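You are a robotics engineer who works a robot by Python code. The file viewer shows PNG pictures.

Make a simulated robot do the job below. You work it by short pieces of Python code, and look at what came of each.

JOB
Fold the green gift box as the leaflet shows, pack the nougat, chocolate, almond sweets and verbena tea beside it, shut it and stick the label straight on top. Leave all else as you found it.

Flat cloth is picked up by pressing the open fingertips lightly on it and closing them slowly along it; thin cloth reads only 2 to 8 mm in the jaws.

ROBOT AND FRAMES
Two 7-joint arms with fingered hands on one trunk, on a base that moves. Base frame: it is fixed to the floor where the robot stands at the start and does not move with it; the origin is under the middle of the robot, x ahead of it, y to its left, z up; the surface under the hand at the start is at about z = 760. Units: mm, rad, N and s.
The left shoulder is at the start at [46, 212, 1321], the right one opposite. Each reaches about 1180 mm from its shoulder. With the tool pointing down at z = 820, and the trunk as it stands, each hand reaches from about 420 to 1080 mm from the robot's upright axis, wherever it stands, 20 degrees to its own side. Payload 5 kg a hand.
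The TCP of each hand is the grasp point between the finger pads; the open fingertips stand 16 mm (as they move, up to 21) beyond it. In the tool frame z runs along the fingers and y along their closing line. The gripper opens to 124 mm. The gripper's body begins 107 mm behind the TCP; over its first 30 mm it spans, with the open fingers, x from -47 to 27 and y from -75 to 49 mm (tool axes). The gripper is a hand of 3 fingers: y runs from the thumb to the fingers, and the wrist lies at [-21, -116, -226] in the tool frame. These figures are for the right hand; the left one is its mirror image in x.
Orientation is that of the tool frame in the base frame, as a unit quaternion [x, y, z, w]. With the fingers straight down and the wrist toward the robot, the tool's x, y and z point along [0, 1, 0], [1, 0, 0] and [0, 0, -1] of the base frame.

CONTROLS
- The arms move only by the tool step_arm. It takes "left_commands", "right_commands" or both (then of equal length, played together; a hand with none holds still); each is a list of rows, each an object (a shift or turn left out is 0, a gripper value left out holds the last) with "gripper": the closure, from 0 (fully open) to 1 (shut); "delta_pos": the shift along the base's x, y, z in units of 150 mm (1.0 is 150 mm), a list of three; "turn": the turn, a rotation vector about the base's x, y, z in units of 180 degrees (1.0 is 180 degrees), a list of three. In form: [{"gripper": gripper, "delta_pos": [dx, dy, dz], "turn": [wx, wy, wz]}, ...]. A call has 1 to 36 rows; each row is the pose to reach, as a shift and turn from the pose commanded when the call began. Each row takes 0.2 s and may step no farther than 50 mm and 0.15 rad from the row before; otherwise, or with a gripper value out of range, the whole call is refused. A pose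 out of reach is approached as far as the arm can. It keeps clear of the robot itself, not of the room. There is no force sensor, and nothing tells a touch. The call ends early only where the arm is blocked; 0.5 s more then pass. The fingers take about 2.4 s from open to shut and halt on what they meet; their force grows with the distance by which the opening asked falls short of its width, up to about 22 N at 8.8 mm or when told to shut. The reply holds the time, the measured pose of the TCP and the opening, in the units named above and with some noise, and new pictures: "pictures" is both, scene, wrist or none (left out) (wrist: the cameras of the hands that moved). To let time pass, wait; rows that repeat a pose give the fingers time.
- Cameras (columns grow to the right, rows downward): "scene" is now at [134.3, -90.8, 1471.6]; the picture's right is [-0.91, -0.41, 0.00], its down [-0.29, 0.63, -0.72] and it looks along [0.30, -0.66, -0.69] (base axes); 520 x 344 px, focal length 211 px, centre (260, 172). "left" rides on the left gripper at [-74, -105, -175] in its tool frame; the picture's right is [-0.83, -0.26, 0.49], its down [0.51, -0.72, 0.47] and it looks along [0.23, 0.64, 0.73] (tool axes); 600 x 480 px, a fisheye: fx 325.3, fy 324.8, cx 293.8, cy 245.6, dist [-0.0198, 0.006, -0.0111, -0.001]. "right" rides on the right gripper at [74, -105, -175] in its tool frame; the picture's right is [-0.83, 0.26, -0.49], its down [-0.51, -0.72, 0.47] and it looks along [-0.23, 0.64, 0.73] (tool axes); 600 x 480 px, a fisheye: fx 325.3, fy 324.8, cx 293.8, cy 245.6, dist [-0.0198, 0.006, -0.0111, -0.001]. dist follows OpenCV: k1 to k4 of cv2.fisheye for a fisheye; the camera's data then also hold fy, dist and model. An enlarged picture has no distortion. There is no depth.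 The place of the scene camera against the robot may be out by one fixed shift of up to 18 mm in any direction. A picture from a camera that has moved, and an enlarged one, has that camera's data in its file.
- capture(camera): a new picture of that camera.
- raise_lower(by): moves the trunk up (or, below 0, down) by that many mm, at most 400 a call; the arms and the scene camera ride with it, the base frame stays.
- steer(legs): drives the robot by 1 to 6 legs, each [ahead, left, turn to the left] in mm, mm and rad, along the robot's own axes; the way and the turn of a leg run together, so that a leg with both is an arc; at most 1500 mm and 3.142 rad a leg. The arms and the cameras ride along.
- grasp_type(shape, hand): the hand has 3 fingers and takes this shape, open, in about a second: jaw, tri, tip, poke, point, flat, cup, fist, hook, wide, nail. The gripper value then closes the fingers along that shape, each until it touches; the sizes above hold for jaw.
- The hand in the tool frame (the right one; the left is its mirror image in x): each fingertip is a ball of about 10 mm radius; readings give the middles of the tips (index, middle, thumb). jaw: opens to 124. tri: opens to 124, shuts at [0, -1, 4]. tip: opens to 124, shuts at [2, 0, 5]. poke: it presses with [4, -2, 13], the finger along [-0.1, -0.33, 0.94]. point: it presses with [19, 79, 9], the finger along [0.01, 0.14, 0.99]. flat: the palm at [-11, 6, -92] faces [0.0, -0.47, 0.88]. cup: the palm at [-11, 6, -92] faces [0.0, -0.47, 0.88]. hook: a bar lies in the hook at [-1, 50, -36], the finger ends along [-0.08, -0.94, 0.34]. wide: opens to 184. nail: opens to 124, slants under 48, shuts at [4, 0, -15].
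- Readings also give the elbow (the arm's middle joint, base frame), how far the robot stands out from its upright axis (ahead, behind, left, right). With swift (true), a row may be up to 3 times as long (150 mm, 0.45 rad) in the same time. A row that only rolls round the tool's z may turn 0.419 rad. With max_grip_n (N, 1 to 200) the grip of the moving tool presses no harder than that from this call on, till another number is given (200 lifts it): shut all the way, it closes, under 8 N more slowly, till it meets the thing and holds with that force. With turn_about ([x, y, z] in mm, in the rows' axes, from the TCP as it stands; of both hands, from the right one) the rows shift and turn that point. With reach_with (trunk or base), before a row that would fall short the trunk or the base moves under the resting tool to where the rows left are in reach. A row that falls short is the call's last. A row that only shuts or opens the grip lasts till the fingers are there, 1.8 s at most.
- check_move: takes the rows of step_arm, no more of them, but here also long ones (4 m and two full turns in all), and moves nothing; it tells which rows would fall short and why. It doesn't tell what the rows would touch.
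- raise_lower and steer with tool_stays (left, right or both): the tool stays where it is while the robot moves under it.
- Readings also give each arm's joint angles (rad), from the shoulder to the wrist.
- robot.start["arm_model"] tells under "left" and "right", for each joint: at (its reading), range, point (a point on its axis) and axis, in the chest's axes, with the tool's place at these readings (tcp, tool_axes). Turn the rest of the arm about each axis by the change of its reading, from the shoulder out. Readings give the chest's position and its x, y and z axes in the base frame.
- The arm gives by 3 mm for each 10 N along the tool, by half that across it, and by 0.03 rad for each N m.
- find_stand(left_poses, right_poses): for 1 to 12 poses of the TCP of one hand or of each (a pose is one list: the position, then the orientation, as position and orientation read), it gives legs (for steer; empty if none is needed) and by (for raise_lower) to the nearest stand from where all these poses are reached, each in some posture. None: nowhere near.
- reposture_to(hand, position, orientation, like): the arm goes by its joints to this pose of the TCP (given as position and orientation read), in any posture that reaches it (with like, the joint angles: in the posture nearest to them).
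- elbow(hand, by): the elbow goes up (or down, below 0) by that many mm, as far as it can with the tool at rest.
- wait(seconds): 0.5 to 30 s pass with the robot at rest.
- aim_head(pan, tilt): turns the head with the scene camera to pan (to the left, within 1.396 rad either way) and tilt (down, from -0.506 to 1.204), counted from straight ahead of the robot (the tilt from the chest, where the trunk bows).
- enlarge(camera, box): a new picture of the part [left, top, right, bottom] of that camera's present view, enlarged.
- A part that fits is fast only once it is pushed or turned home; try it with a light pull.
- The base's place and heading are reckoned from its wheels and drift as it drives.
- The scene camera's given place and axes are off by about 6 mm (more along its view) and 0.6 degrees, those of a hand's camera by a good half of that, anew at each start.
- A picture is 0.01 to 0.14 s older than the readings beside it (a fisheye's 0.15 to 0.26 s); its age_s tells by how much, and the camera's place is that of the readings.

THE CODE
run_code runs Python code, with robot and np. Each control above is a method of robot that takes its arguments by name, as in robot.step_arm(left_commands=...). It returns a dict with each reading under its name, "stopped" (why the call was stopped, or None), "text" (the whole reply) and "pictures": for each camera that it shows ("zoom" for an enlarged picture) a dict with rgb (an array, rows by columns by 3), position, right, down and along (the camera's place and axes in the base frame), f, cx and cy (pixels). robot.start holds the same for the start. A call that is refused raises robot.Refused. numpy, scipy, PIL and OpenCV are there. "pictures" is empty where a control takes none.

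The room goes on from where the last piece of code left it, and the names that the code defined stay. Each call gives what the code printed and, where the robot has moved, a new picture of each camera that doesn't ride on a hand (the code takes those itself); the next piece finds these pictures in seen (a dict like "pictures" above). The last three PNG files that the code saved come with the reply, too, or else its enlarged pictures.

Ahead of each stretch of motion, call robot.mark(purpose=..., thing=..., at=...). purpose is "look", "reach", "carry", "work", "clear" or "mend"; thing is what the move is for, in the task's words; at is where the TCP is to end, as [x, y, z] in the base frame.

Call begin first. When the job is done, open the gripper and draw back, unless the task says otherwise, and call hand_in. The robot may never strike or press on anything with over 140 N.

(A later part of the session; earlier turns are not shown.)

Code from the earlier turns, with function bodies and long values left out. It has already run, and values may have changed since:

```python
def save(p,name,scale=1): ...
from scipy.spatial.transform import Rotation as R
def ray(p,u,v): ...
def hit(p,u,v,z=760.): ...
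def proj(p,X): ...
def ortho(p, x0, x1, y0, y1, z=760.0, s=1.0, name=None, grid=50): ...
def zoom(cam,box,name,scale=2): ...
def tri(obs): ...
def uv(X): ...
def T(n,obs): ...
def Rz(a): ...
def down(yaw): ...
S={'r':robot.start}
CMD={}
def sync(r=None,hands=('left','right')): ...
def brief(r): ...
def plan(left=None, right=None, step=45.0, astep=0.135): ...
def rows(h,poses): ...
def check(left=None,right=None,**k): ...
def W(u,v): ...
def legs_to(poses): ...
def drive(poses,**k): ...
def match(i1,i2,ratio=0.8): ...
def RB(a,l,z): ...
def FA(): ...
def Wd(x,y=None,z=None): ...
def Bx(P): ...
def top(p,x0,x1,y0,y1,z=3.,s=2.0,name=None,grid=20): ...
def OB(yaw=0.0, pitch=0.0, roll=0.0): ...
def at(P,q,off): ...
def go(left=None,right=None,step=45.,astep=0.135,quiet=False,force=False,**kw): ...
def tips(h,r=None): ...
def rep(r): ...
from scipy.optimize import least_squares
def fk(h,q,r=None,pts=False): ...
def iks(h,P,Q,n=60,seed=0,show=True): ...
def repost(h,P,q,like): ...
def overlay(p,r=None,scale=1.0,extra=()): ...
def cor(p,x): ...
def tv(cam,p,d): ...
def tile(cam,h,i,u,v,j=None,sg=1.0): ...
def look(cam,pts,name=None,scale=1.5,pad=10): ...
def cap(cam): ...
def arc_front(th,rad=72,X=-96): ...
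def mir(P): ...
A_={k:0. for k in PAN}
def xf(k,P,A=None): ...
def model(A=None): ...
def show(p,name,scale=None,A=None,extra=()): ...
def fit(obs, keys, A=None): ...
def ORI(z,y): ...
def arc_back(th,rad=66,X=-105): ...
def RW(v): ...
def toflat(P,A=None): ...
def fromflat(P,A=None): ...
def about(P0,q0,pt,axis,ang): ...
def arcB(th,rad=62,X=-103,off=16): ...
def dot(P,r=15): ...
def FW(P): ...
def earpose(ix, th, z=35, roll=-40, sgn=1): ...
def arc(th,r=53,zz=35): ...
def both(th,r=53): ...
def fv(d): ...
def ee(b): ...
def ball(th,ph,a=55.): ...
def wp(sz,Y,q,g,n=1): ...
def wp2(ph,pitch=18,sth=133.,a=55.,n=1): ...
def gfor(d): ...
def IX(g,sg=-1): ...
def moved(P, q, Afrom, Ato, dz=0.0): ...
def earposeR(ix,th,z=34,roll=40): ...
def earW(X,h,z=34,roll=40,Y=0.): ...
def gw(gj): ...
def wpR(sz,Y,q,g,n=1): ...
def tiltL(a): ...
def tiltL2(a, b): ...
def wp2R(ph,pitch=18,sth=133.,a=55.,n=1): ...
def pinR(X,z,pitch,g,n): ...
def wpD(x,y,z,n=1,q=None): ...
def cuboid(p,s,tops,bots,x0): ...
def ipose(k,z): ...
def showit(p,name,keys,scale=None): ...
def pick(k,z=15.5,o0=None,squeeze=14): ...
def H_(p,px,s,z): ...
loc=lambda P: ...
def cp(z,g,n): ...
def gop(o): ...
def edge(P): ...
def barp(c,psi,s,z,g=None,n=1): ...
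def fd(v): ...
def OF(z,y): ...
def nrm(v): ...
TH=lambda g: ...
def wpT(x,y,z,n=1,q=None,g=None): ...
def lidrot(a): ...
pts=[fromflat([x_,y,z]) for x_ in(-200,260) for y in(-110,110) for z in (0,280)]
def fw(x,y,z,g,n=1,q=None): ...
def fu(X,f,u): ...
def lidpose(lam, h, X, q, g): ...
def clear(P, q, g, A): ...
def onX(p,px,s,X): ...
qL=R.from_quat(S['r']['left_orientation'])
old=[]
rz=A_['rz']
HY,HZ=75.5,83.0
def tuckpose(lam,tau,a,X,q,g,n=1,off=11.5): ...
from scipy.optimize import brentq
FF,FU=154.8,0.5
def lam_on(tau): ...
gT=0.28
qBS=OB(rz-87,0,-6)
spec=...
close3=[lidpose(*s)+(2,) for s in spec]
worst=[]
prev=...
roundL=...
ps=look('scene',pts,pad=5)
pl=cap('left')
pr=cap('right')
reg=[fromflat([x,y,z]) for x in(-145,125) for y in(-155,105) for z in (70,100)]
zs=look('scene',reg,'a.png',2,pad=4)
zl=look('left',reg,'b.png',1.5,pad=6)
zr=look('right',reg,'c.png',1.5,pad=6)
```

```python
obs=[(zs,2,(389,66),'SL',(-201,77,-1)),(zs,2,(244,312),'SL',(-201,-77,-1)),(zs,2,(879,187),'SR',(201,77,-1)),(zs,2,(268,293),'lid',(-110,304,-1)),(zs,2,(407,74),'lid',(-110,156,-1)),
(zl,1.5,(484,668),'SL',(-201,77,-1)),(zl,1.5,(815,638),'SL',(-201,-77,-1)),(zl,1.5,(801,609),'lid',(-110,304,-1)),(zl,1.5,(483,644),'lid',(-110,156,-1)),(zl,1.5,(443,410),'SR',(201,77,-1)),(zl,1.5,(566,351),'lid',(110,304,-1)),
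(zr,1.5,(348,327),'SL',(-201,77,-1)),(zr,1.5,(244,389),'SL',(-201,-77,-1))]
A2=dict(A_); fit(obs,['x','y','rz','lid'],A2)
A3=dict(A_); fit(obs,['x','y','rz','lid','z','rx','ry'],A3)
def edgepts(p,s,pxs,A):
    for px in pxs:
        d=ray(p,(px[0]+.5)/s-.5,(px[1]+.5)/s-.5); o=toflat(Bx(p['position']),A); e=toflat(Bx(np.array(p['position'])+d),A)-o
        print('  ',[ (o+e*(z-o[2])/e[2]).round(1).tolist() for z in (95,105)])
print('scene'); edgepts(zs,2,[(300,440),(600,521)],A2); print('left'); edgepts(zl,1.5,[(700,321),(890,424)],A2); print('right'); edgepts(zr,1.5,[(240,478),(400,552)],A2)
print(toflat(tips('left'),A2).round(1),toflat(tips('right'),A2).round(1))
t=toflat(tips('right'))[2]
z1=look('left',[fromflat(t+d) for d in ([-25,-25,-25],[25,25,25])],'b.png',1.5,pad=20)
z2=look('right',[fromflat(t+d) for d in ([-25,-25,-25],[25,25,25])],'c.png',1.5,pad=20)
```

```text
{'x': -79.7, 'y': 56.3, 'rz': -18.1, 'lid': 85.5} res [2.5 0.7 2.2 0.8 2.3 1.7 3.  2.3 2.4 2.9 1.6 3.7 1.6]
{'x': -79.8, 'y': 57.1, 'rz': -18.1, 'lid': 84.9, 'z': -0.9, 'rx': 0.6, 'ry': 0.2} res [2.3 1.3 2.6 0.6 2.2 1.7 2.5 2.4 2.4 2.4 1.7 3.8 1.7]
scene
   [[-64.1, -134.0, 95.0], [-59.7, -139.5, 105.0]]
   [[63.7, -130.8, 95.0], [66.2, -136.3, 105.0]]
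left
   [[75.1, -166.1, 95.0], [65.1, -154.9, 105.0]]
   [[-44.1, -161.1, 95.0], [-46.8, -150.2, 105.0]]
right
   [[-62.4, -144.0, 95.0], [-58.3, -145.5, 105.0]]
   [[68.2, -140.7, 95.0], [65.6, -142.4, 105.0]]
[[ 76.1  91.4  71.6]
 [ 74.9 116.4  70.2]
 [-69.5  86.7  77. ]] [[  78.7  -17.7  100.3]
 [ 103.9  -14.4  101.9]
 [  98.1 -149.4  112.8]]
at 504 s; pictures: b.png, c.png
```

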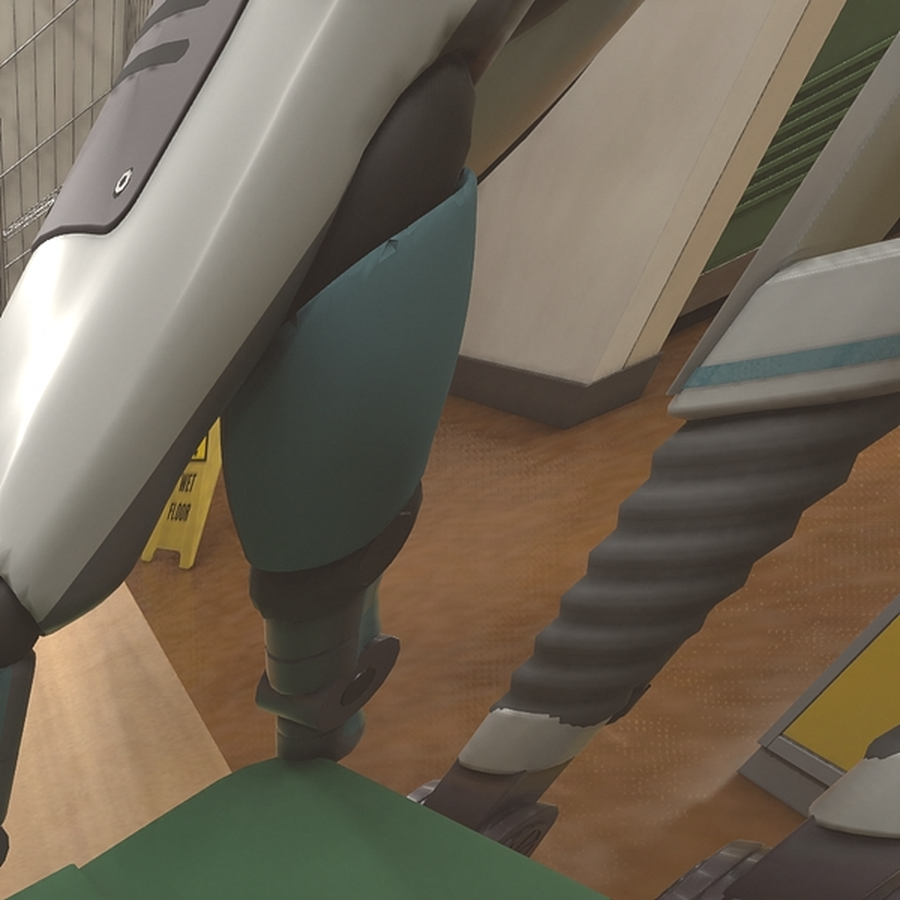

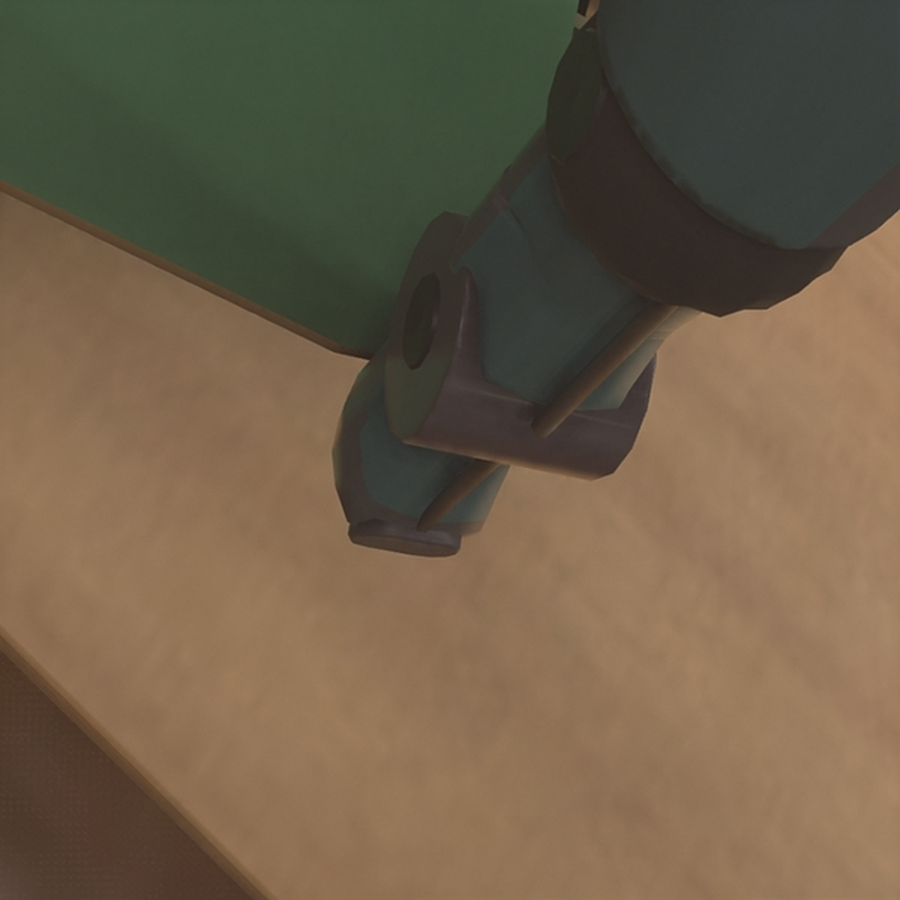

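```python
A_.update(x=-79.7,y=56.3,rz=-18.1,lid=85.3); rz=A_['rz']
def wpI(x,y,z,q,g,n=1): return (at(fromflat([x,y,z]),q,IX(g,1)),q,g,n)
q0=CMD['right'][1]; q1=OB(rz-9,-7,0)
qBS=OB(rz-87,0,-6)
Rr=[wpI(78.7,-18,98.5,q0,0.,3),wpI(78.7,-18,98.5,OB(rz+1,-7,0),0.,1),wpI(78.7,-18,98.5,q1,0.,2)]
for w in Rr: print(toflat(Bx(w[0]+w[1].apply(TH(w[2])))).round(1),toflat(Bx(w[0]+w[1].apply([-16,71,4.5]))).round(1))
Ll=[(None,None,0.33,3),fw(4,94,69,0.33,1,qBS),fw(4,92.5,69,0.33,2,qBS)]
robot.mark(purpose='mend',thing='gift box tuck',at=Rr[-1][0].tolist())
r=go(left=Ll,right=Rr)
print(toflat(tips('left')).round(1),toflat(tips('right')).round(1),r['left_fingertips'],r['right_fingertips'])
ps=look('scene',pts,pad=5); show(ps,'a.png')
pl=cap('left'); pr=cap('right'); show(pl,'b.png'); show(pr,'c.png')
```

```text
[  91.3 -159.5  106.4] [103.5 -16.4  97.9]
[  90.3 -158.7  116.3] [103.5 -16.6  97.9]
[  65.6 -158.6  116.3] [103.3 -21.   97.9]
t 506.1
 left: tcp [-46.4, 141.5, 74.0] err [0.7, -1.8, 2.0] aerr 0.2 open 122.5 tips [[17.3, 115.3, 69.0], [26.2, 138.6, 67.4], [-115.9, 160.1, 72.8]] elb [-297.0, -180.0, 418.0] j [1.25, 0.21, -1.31, 0.67, 1.84, -1.35, -1.52]
 right: tcp [-34.5, -49.7, 115.4] err [-0.4, 1.0, 4.4] aerr 0.3 open 123.0 tips [[-11.0, 13.7, 102.5], [11.2, 6.3, 102.3], [-67.2, -114.8, 122.0]] elb [237.0, -422.0, 177.0] j [0.48, 0.13, -0.7, 1.89, -0.17, -1.86, 1.1]
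[[ 73.8  86.2  69. ]
 [ 75.1 111.2  67.4]
 [-66.6  87.4  72.8]] [[  78.5  -19.1  102.5]
 [ 102.   -19.3  102.3]
 [  65.  -158.7  122. ]] [[-8.3, 68.3, 5.7], [16.6, 70.9, 4.6], [0.1, -71.9, 1.5]] [[7.9, 68.2, 4.9], [-15.3, 71.7, 4.7], [-0.4, -73.1, 2.0]]
at 506 s; pictures: scene, a.png, b.png, c.png
```

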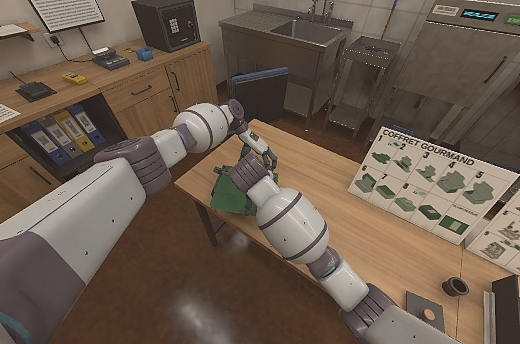

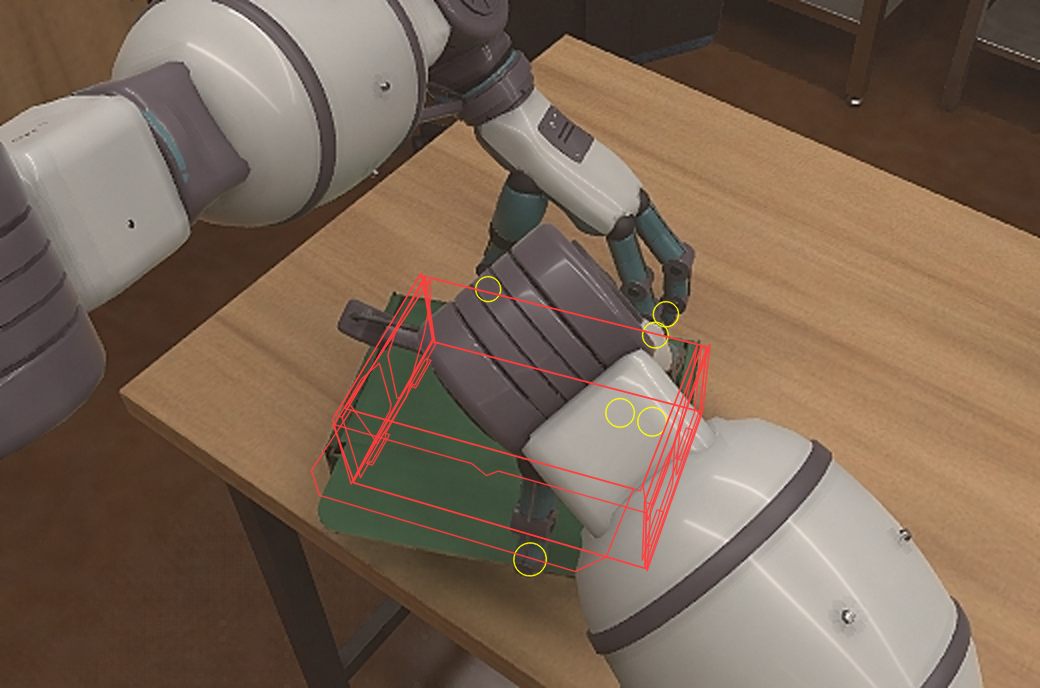

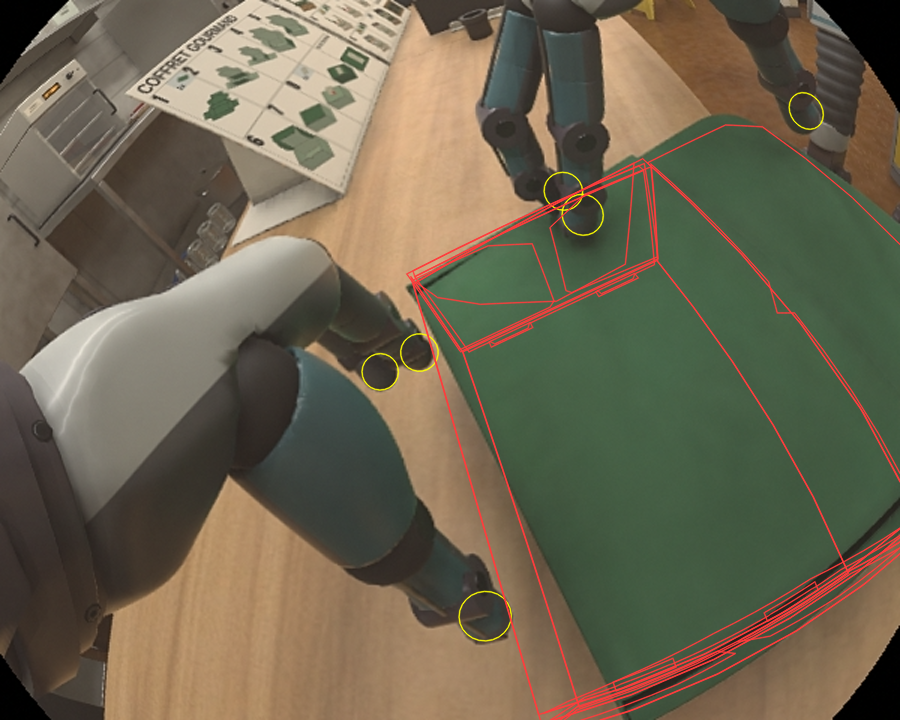

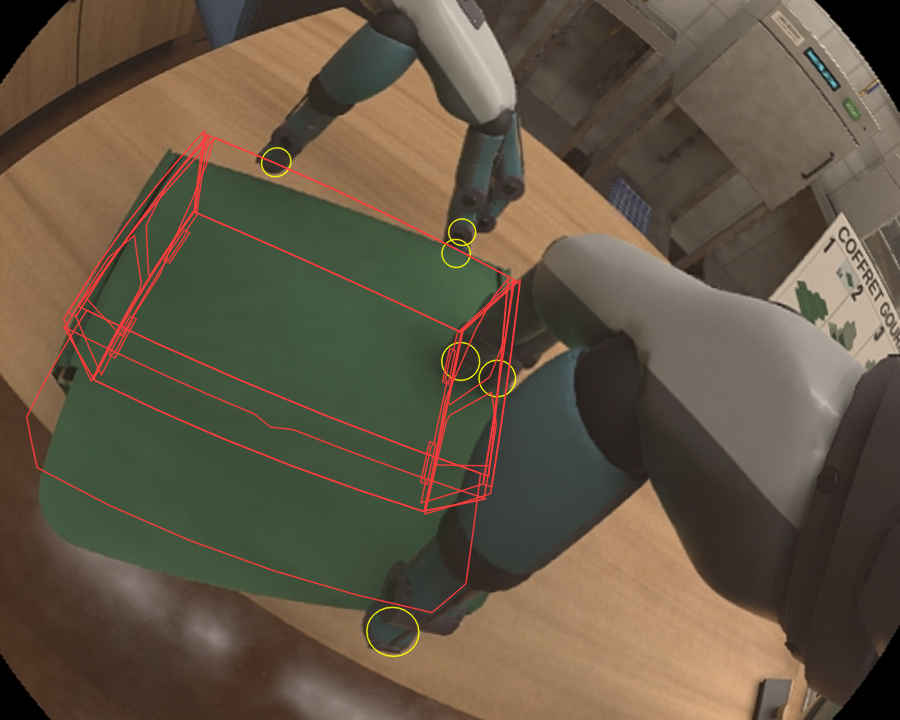

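```python
reg=[fromflat([x,y,z]) for x in(-135,125) for y in(-175,90) for z in (80,100)]
zs=look('scene',reg,'a.png',2,pad=4)
zl=cap('left'); zr=cap('right'); save(zl,'b.png',2); save(zr,'c.png',2)
```

```text
at 506 s; pictures: a.png, b.png, c.png
```

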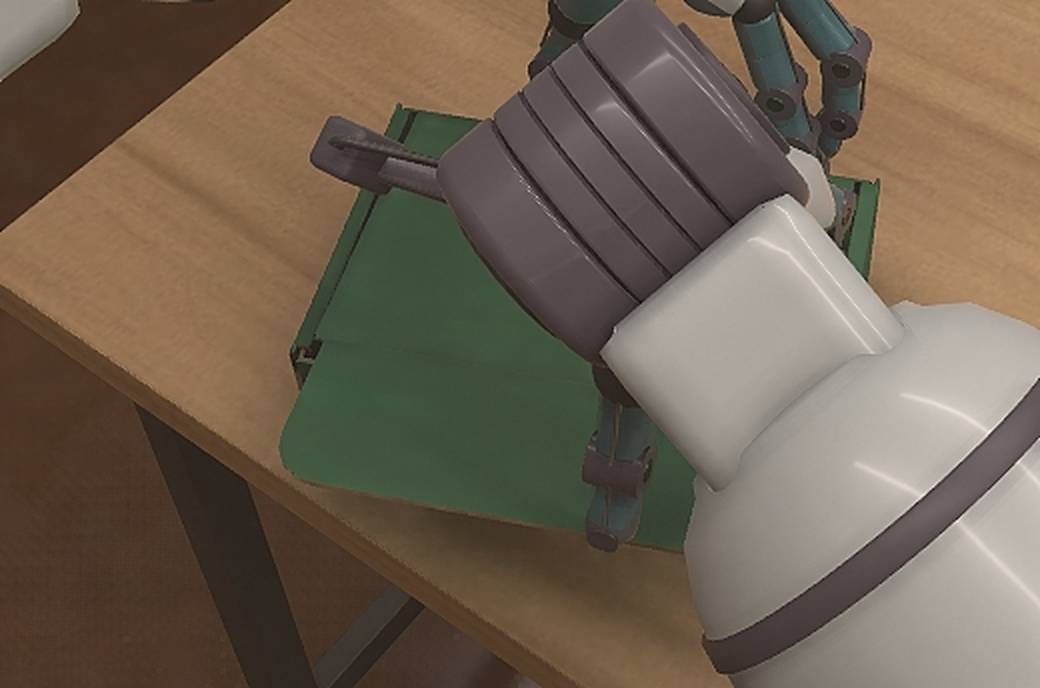

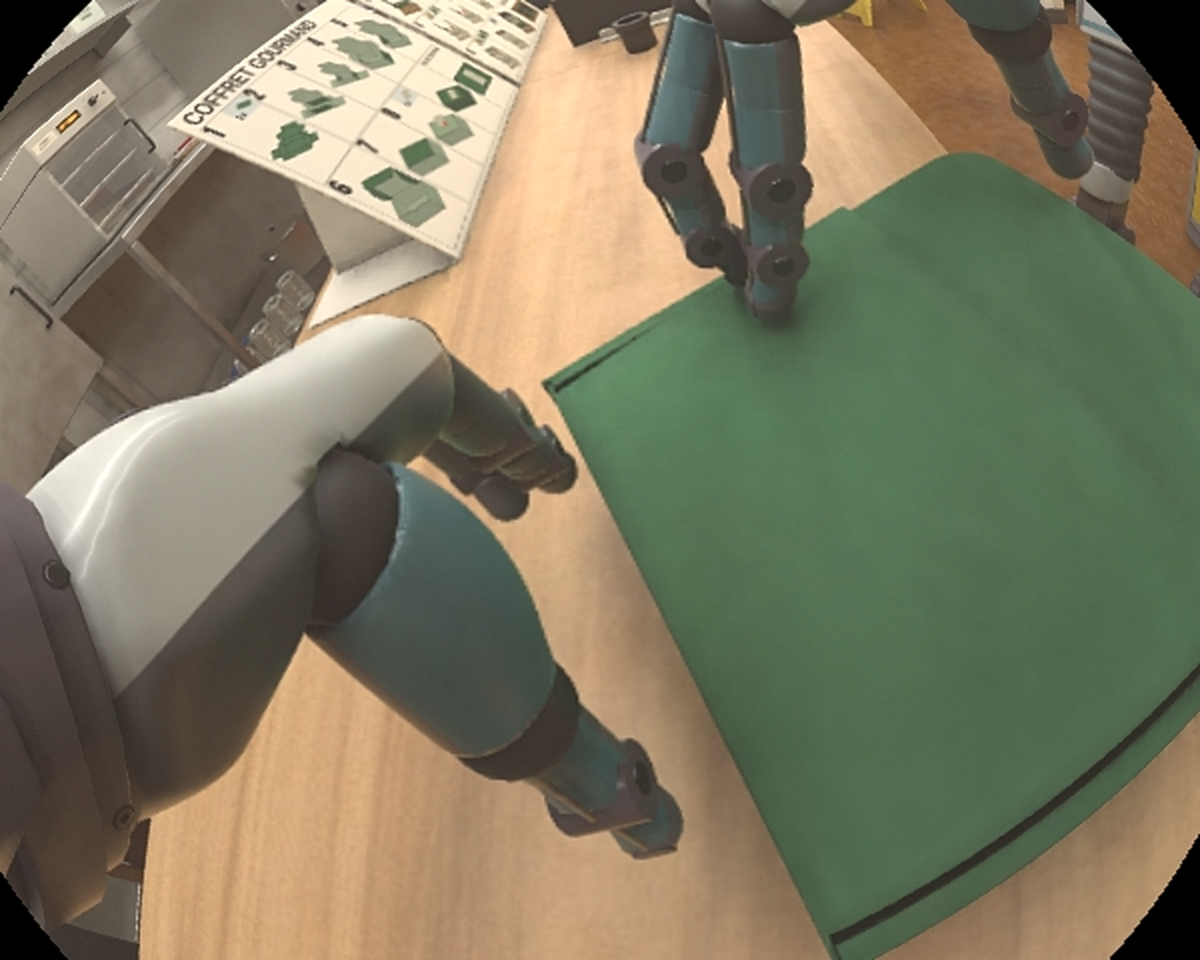

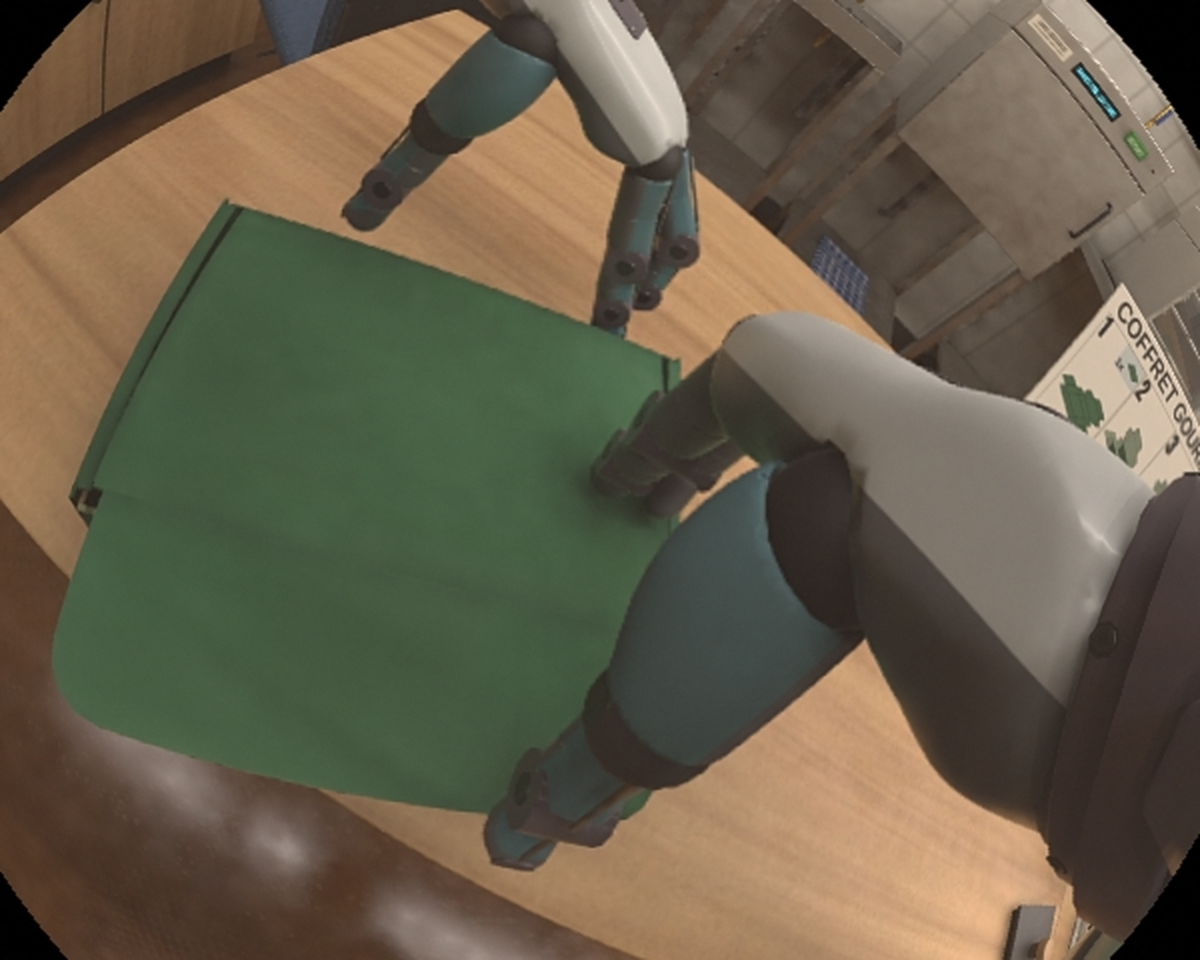

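```python
obs=[(zs,2,(398,104),'SL',(-201,77,-1)),(zs,2,(290,355),'SL',(-201,-77,-1)),(zs,2,(880,181),'SR',(201,77,-1)),(zs,2,(315,340),'lid',(-110,304,-1)),(zs,2,(417,112),'lid',(-110,156,-1)),
(zl,2,(542,384),'SR',(201,77,-1)),(zl,2,(843,207),'lid',(110,304,-1)),(zl,2,(831,934),'lid',(-110,156,-1)),
(zr,2,(226,200),'SL',(-201,77,-1)),(zr,2,(70,496),'SL',(-201,-77,-1)),(zr,2,(93,489),'lid',(-110,304,-1)),(zr,2,(680,359),'SR',(201,77,-1))]
A2=dict(A_); fit(obs,['x','y','rz','lid'],A2)
A3=dict(A_); fit(obs,['x','y','rz','lid','z','rx','ry'],A3)
print('scene'); edgepts(zs,2,[(350,490),(570,530)],A2); print('left'); edgepts(zl,2,[(1060,196),(1190,287)],A2); print('right'); edgepts(zr,2,[(200,760),(460,810)],A2)
print(toflat(tips('left'),A2).round(1),toflat(tips('right'),A2).round(1))
print('edge margin',edge(fromflat([-120,-77,0],A2)))
```

```text
{'x': -83.2, 'y': 44.2, 'rz': -10.9, 'lid': 86.7} res [2.1 1.6 2.2 0.3 1.  1.6 0.6 3.9 0.4 1.2 1.1 1.6]
{'x': -83.8, 'y': 42.2, 'rz': -10.5, 'lid': 87.5, 'z': 2.3, 'rx': -0.7, 'ry': 0.9} res [1.3 1.9 1.6 0.8 0.4 1.6 0.5 3.1 0.7 1.2 0.4 2.1]
scene
   [[-69.2, -143.8, 95.0], [-65.8, -149.3, 105.0]]
   [[24.9, -144.3, 95.0], [27.0, -149.8, 105.0]]
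left
   [[52.0, -151.7, 95.0], [43.0, -138.7, 105.0]]
   [[-18.3, -153.7, 95.0], [-22.9, -140.7, 105.0]]
right
   [[-49.6, -146.9, 95.0], [-48.5, -146.6, 105.0]]
   [[33.9, -146.2, 95.0], [30.9, -145.9, 105.0]]
[[ 85.3  88.8  69. ]
 [ 89.7 113.4  67.4]
 [-53.9 107.7  72.8]] [[  76.6  -16.3  102.5]
 [  99.9  -19.4  102.3]
 [  45.7 -153.1  122. ]]
edge margin 20.144133419580754
at 506 s; pictures: none, as the robot has not moved
```

```python
A_.update(x=-83.3,y=43.8,rz=-10.8,lid=86.7); rz=A_['rz']; qBS=OB(rz-87,0,-6)
print(toflat(Bx(CMD['right'][0]+CMD['right'][1].apply(IX(0,1)))).round(1))
gT=0.17; FF=152.
ix=toflat(Bx(CMD['right'][0]+CMD['right'][1].apply(IX(0,1))))
def tp(lam,tau,a,X,yaw,pitch,n=1):
    w=tuckpose(lam,tau,a,X,OB(rz+yaw,pitch,0),gT,n); return (w[0]-[0,0,3.],)+w[1:]
Rr=[wpI(*ix,CMD['right'][1],gT,4),wpI(*ix,OB(rz-16.3,1,0),gT,2)]
print(toflat(Bx(Rr[-1][0]+Rr[-1][1].apply(TH(gT)))).round(1))
Xp=52
fold=[(12,63,-16,8),(26,62,-14,16),(40,60.5,-12,23),(52,59,-10,28),(63,57.5,-9,32),(73,56,-8,34)]
Rr+=[tp(lam_on(t),t,a,Xp,y,p,2) for t,a,y,p in fold]
for w,(t,*_) in zip(Rr[2:],fold):
    c=toflat(Bx(w[0]+w[1].apply(IX(gT,1)))); l=np.radians(lam_on(t))
    print(t,round(lam_on(t),1),toflat(Bx(w[0]+w[1].apply(TH(gT)))).round(1),c.round(1),'finger over lid',round((c[2]+3-HZ)*np.sin(l)-(HY-c[1])*np.cos(l)-11,1))
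Ll=[fw(0,94,69,0.33,4,qBS),fw(-3,92.3,69,0.33,2,qBS)]
robot.mark(purpose='work',thing='gift box tuck',at=Rr[-1][0].tolist())
r=go(left=Ll,right=Rr)
print(toflat(tips('left')).round(1),toflat(tips('right')).round(1),r['left_fingertips'],r['right_fingertips'])
A_.update(lid=lam_on(73),tuck=73)
ps=look('scene',pts,pad=5); show(ps,'a.png')
pl=cap('left'); pr=cap('right'); show(pl,'b.png'); show(pr,'c.png')
```

```text
[ 77.  -14.9  98.5]
[  51.6 -134.2   96.9]
12 89.1 [  52.  -136.5   81.5] [ 76.5 -18.2  97.9] finger over lid 5.4
26 88.7 [  52.  -133.6   68. ] [ 71.5 -17.9 101.1] finger over lid 7.9
40 88.1 [  52.  -127.1   56.7] [ 66.4 -15.6 103.8] finger over lid 9.7
52 87.3 [  52.  -119.5   49.6] [ 61.7 -12.  106.3] finger over lid 11.2
63 86.2 [  52.  -111.5   46.2] [ 59.2  -7.9 110.2] finger over lid 13.7
73 84.4 [  52.  -103.9   47.1] [ 57.1  -2.6 114.7] finger over lid 15.9
t 510.2
 left: tcp [-68.1, 134.6, 74.7] err [0.9, -0.8, 2.7] aerr 0.6 open 116.2 tips [[1.0, 118.6, 71.7], [4.3, 141.5, 68.0], [-138.7, 143.0, 73.7]] elb [-346.0, -198.0, 407.0] j [1.22, 0.32, -1.29, 0.83, 1.82, -1.26, -1.36]
 right: tcp [-38.9, -23.5, 86.5] err [-2.8, -2.3, 1.9] aerr 0.5 open 102.2 tips [[-29.7, 29.9, 115.8], [-7.5, 21.7, 115.3], [-55.4, -72.5, 48.1]] elb [300.0, -449.0, 179.0] j [0.45, 0.29, -1.07, 1.83, -0.79, -1.5, 1.39]
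[[ 68.8  89.2  71.7]
 [ 67.7 112.3  68. ]
 [-73.   87.1  73.7]] [[  55.2   -3.6  115.8]
 [  78.6   -7.5  115.3]
 [  49.2 -109.1   48.1]] [[-6.8, 70.5, 3.2], [16.6, 70.9, 4.6], [-0.5, -71.1, 1.5]] [[8.6, 60.8, 5.1], [-15.1, 60.1, 5.2], [-0.2, -64.3, 3.5]]
at 511 s; pictures: scene, a.png, b.png, c.png
```

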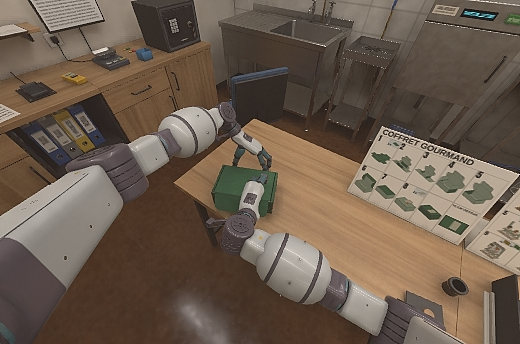

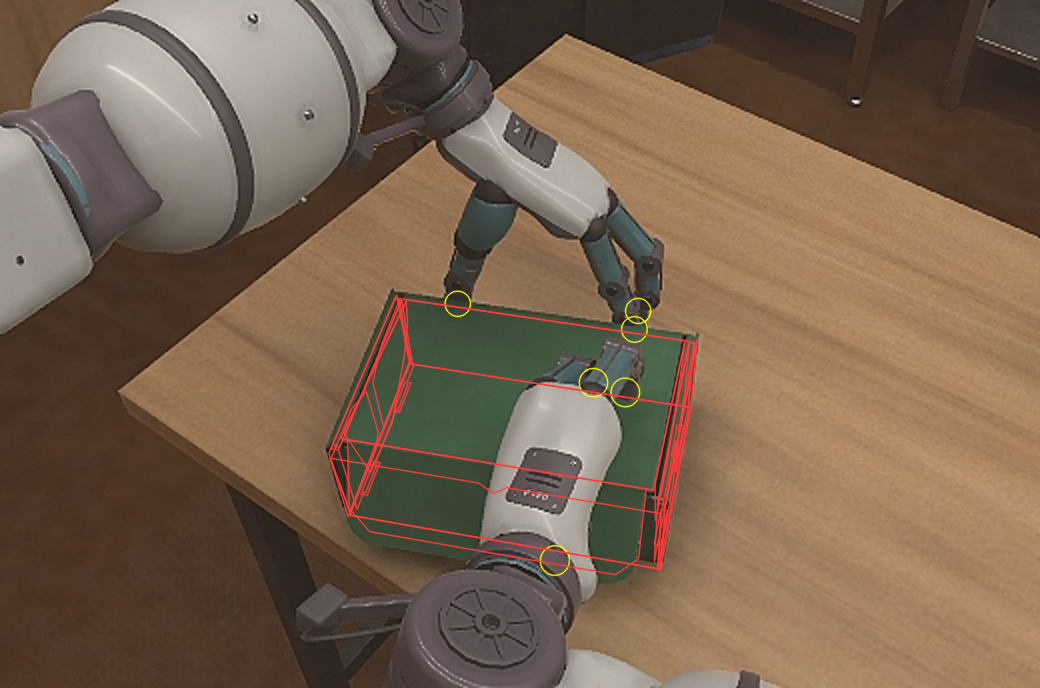

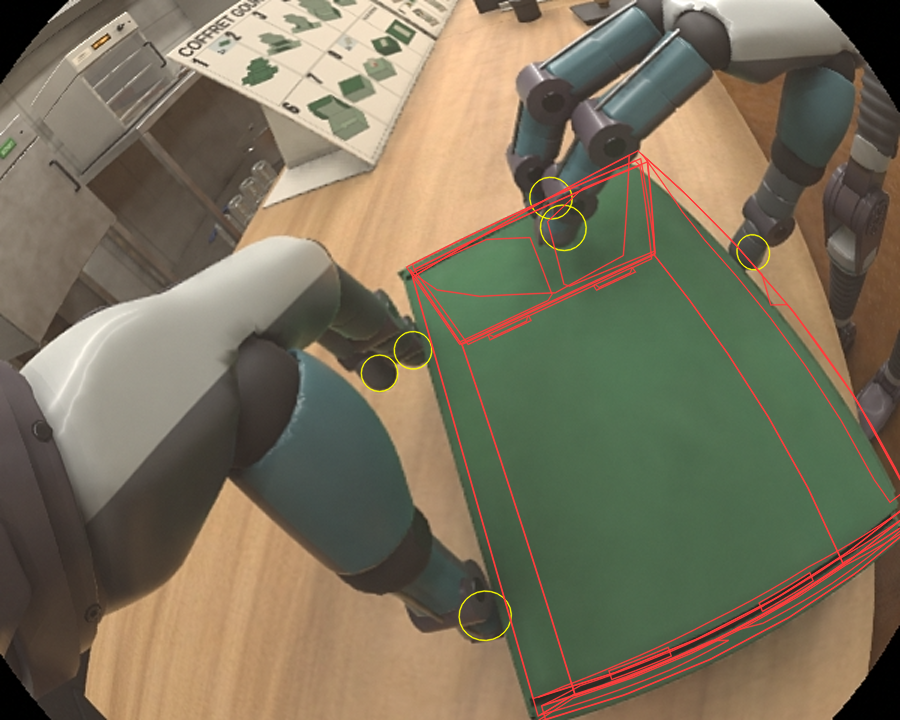

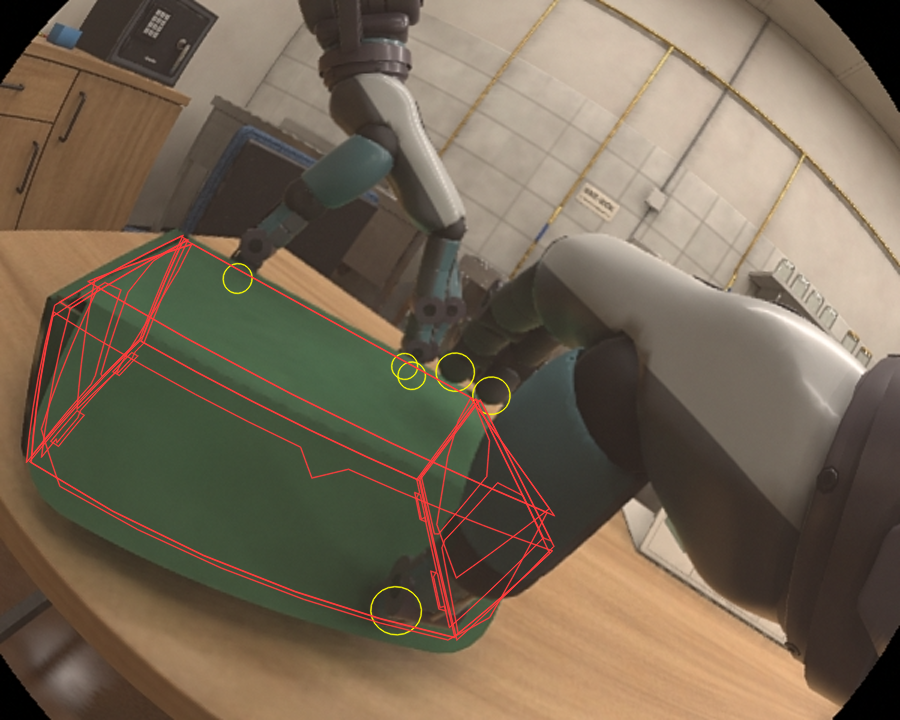

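```python
reg=[fromflat([x,y,z]) for x in(-125,125) for y in(-110,85) for z in (10,100)]
zs=look('scene',reg,'a.png',2,pad=3)
zl=cap('left'); zr=cap('right'); save(zr,'c.png',2)
zr2=look('right',[fromflat([x,y,z]) for x in(-125,-60) for y in(-110,-50) for z in (0,105)],'b.png',1.5,pad=5)
```

```text
at 511 s; pictures: a.png, c.png, b.png
```

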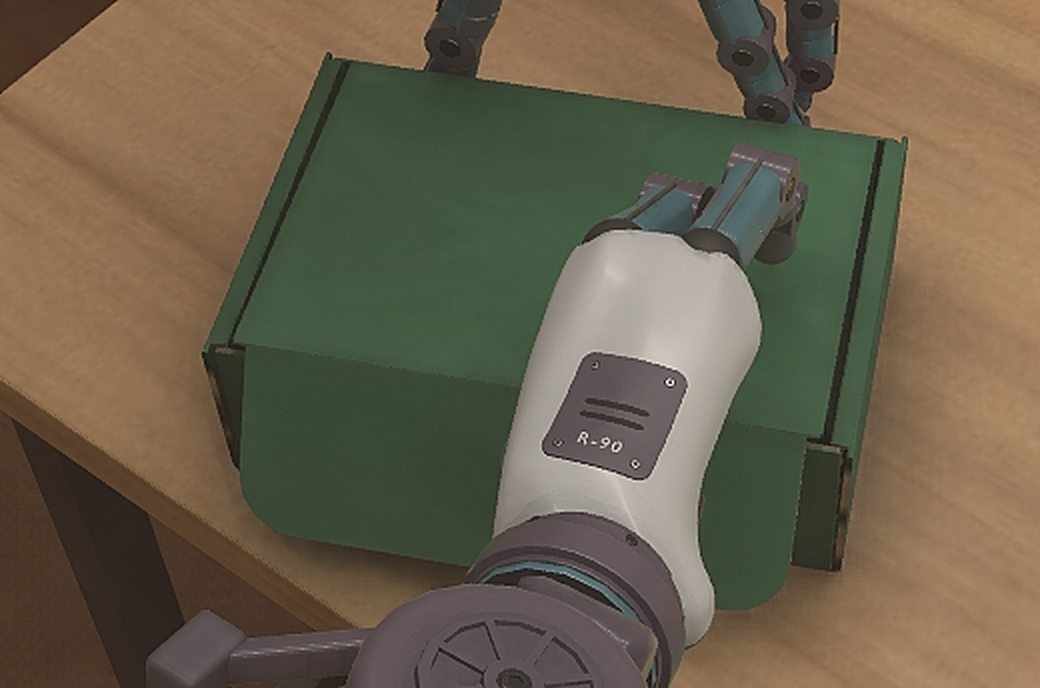

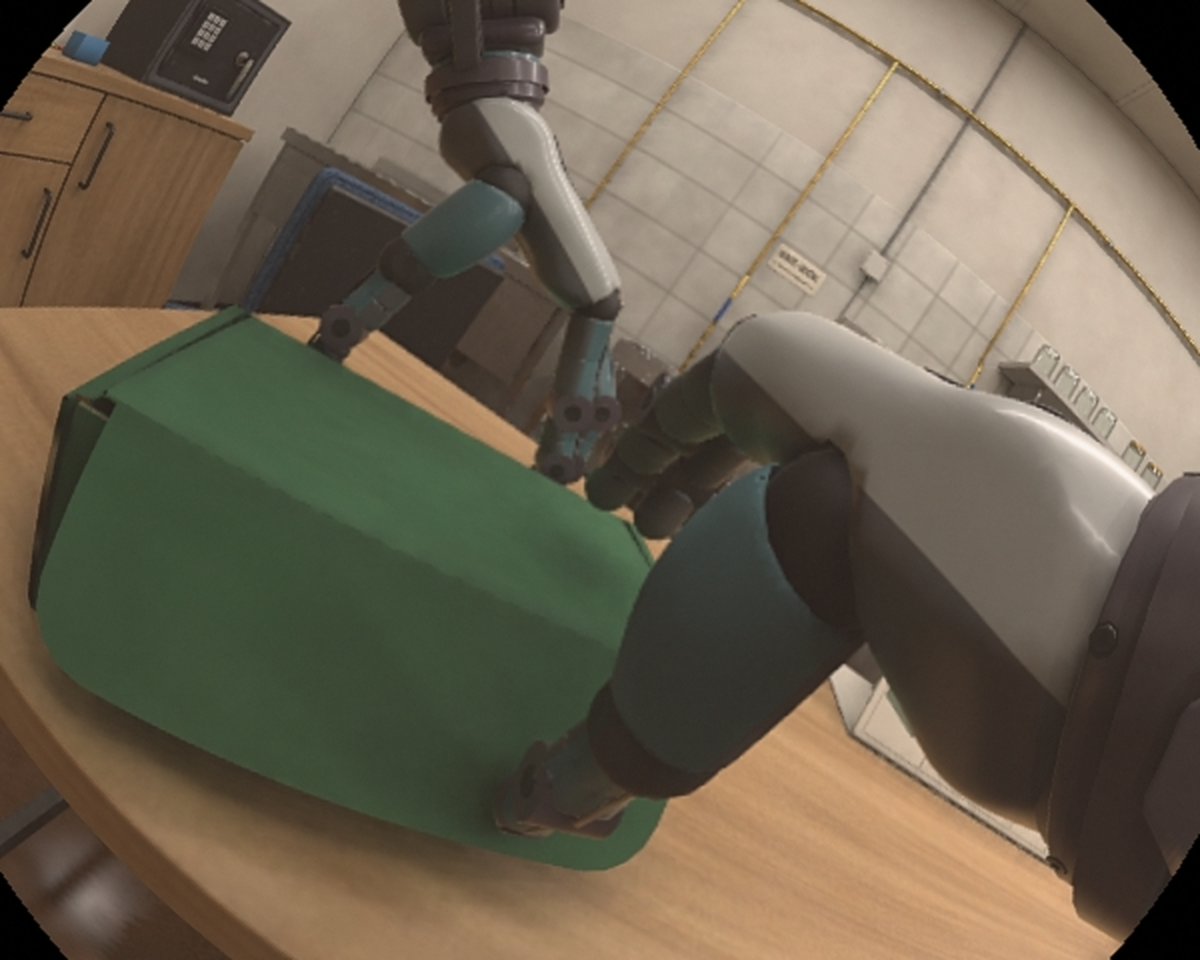

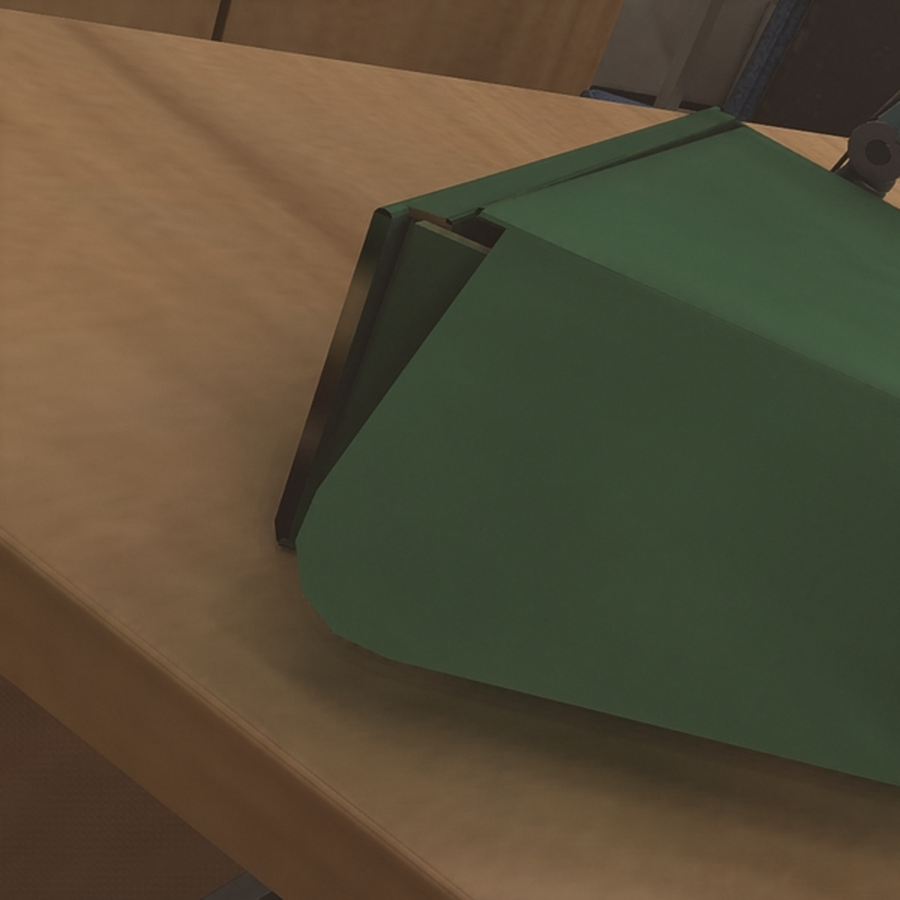

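```python
obs=[(zs,2,(328,54),'SL',(-201,77,-1)),(zs,2,(202,356),'SL',(-201,-77,-1)),(zs,2,(908,138),'SR',(201,77,-1)),(zs,2,(851,449),'SR',(201,-77,-1)),(zs,2,(236,343),'lid',(-110,304,-1)),(zs,2,(822,436),'lid',(110,304,-1)),(zs,2,(350,62),'lid',(-110,156,-1)),(zs,2,(838,571),'base',(119,-77,-1)),
(zr2,1.5,(718,107),'SL',(-201,77,-1)),(zr2,1.5,(374,210),'SL',(-201,-77,-1)),(zr2,1.5,(479,213),'lid',(-110,304,-1)),(zr2,1.5,(279,546),'base',(-119,-77,-1)),(zr2,1.5,(743,124),'lid',(-110,156,-1)),(zr2,1.5,(418,223),'F',(-117,-157,-1)),(zs,2,(836,452),'F',(117,-157,-1))]
A2=dict(A_); fit(obs,['x','y','rz','lid','F'],A2)
def tuckangle(p,s,pxs,A):
    out=[]
    for px in pxs:
        d=ray(p,(px[0]+.5)/s-.5,(px[1]+.5)/s-.5)
        def f(x):
            w=Wd(xf('tuck',(x[1],379,-1),dict(A,tuck=x[0])))-p['position']; return w-d*(w@d)
        out.append(least_squares(f,[A['tuck'],0]).x.round(1).tolist())
    return out
print(tuckangle(zs,2,[(330,545),(460,566),(730,607)],A2),tuckangle(zr2,1.5,[(450,673),(880,782)],A2),tuckangle(zr,2,[(300,790),(540,863)],A2))
def thumb_on(A):
    t=toflat(tips('right')[2],A); C=toflat(xf('lid',(0,304),A),A); T=toflat(xf('tuck',(0,379),A),A); d=(T-C)/75; n=np.array([0,d[2],-d[1]])
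    print('thumb',t.round(1),'a',((t-C)@d).round(1),'off',((t-C)@n).round(1),'crease',C.round(1),'tip',T.round(1),'wall top',toflat(xf('F',(50,-157),A),A).round(1))
for tau in (58,62,66): thumb_on(dict(A2,tuck=tau))
print(toflat(tips('left'),A2).round(1))
```

```text
{'x': -84.7, 'y': 49.0, 'rz': -10.0, 'lid': 88.4, 'F': 89.9} res [1.4 0.9 3.5 2.8 1.4 1.5 0.8 1.8 1.6 3.3 1.7 2.2 1.9 0.5 0.2]
[[59.4, -68.7], [59.6, -18.1], [61.3, 84.6]] [[59.1, -75.1], [58.3, 5.4]] [[59.0, -13.1], [58.3, 68.2]]
thumb [  49.9 -114.6   48.1] a 55.9 off 13.5 crease [  0.  -72.4  87.2] tip [   0.  -114.    24.8] wall top [ 50.  -75.7  84. ]
thumb [  49.9 -114.6   48.1] a 54.8 off 17.3 crease [  0.  -72.4  87.2] tip [  -0.  -109.5   22. ] wall top [ 50.  -75.7  84. ]
thumb [  49.9 -114.6   48.1] a 53.5 off 21.1 crease [  0.  -72.4  87.2] tip [  -0.  -104.9   19.6] wall top [ 50.  -75.7  84. ]
[[ 72.3  83.4  71.7]
 [ 71.6 106.5  68. ]
 [-69.4  83.3  73.7]]
at 511 s; pictures: none, as the robot has not moved
```

```python
A_.update(x=-85.3,y=45.8,rz=-10.0,lid=88.4,tuck=59,F=89.9); rz=A_['rz']
thumb_on(A_); print(toflat(Bx(CMD['right'][0]+CMD['right'][1].apply(TH(gT)))).round(1))
qT=OB(rz-8.8,34,0); DEF=np.array([0,5.3,-1.])
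def tq(lam,tau,a,n=1,X=52,q=None):
    w=tuckpose(lam,tau,a,X,q or qT,gT,n); return (w[0]+fv(DEF),)+w[1:]
path=[(87.3,68,53.3),(85.5,76,52.5),(79,81,52.5),(72,86,52.5),(64,93,52.5),(57.5,99,52.5)]
Rr=[tq(*p,2) for p in path]
for w in Rr: print(toflat(Bx(w[0]+w[1].apply(TH(gT)))).round(1),toflat(Bx(w[0]+w[1].apply(IX(gT,1)))).round(1))
robot.mark(purpose='work',thing='gift box tuck',at=Rr[-1][0].tolist())
r=go(right=Rr)
print(toflat(tips('left')).round(1),toflat(tips('right')).round(1),r['left_fingertips'],r['right_fingertips'])
A_.update(lid=57.5,tuck=99,F=87)
reg=[fromflat([x,y,z]) for x in(-125,125) for y in(-90,85) for z in (10,160)]
zs=look('scene',reg,'a.png',2,pad=3)
zr=cap('right'); show(zr,'c.png')
zr2=look('right',[fromflat([x,y,z]) for x in(-125,-40) for y in(-100,-40) for z in (50,170)],'b.png',1.5,pad=5)
```

```text
thumb [  50.  -111.3   48.1] a 53.8 off 11.8 crease [ -0.  -72.4  87.1] tip [   0.  -112.9   23.9] wall top [ 50.  -75.6  84. ]
[  52.9 -106.3   47.1]
[ 52.  -99.8  45.4] [ 58.5   1.5 112.9]
[ 52.  -94.3  47.5] [ 58.5   7.  115.1]
[ 52.  -93.2  64.8] [ 58.5   8.  132.4]
[ 52.  -90.3  83.4] [ 58.5  11.  150.9]
[ 52.  -83.3 103. ] [ 58.5  18.  170.6]
[ 52.  -75.5 118. ] [ 58.5  25.8 185.5]
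t 513.7
 left: tcp [-67.2, 133.8, 74.1] err [1.7, -1.5, 2.1] aerr 0.3 open 124.3 tips [[3.7, 115.0, 71.8], [5.2, 140.2, 67.5], [-138.7, 144.1, 73.3]] elb [-348.0, -198.0, 407.0] j [1.21, 0.32, -1.29, 0.83, 1.82, -1.26, -1.36]
 right: tcp [-31.8, 9.1, 157.5] err [-0.2, -0.0, 2.1] aerr 0.4 open 101.0 tips [[-22.4, 62.4, 187.0], [-0.2, 54.2, 186.4], [-48.3, -37.4, 120.8]] elb [297.0, -413.0, 190.0] j [0.52, 0.28, -1.01, 1.9, -0.72, -1.55, 1.27]
[[ 75.6  83.6  71.8]
 [ 72.7 108.6  67.5]
 [-69.6  87.5  73.3]] [[ 59.   27.3 187. ]
 [ 82.3  23.1 186.4]
 [ 50.9 -75.5 120.8]] [[-8.8, 72.8, 2.9], [16.6, 70.9, 4.6], [0.6, -72.2, 1.0]] [[8.6, 60.8, 5.1], [-15.1, 60.1, 5.2], [0.3, -61.4, 3.2]]
at 514 s; pictures: scene, a.png, c.png, b.png
```

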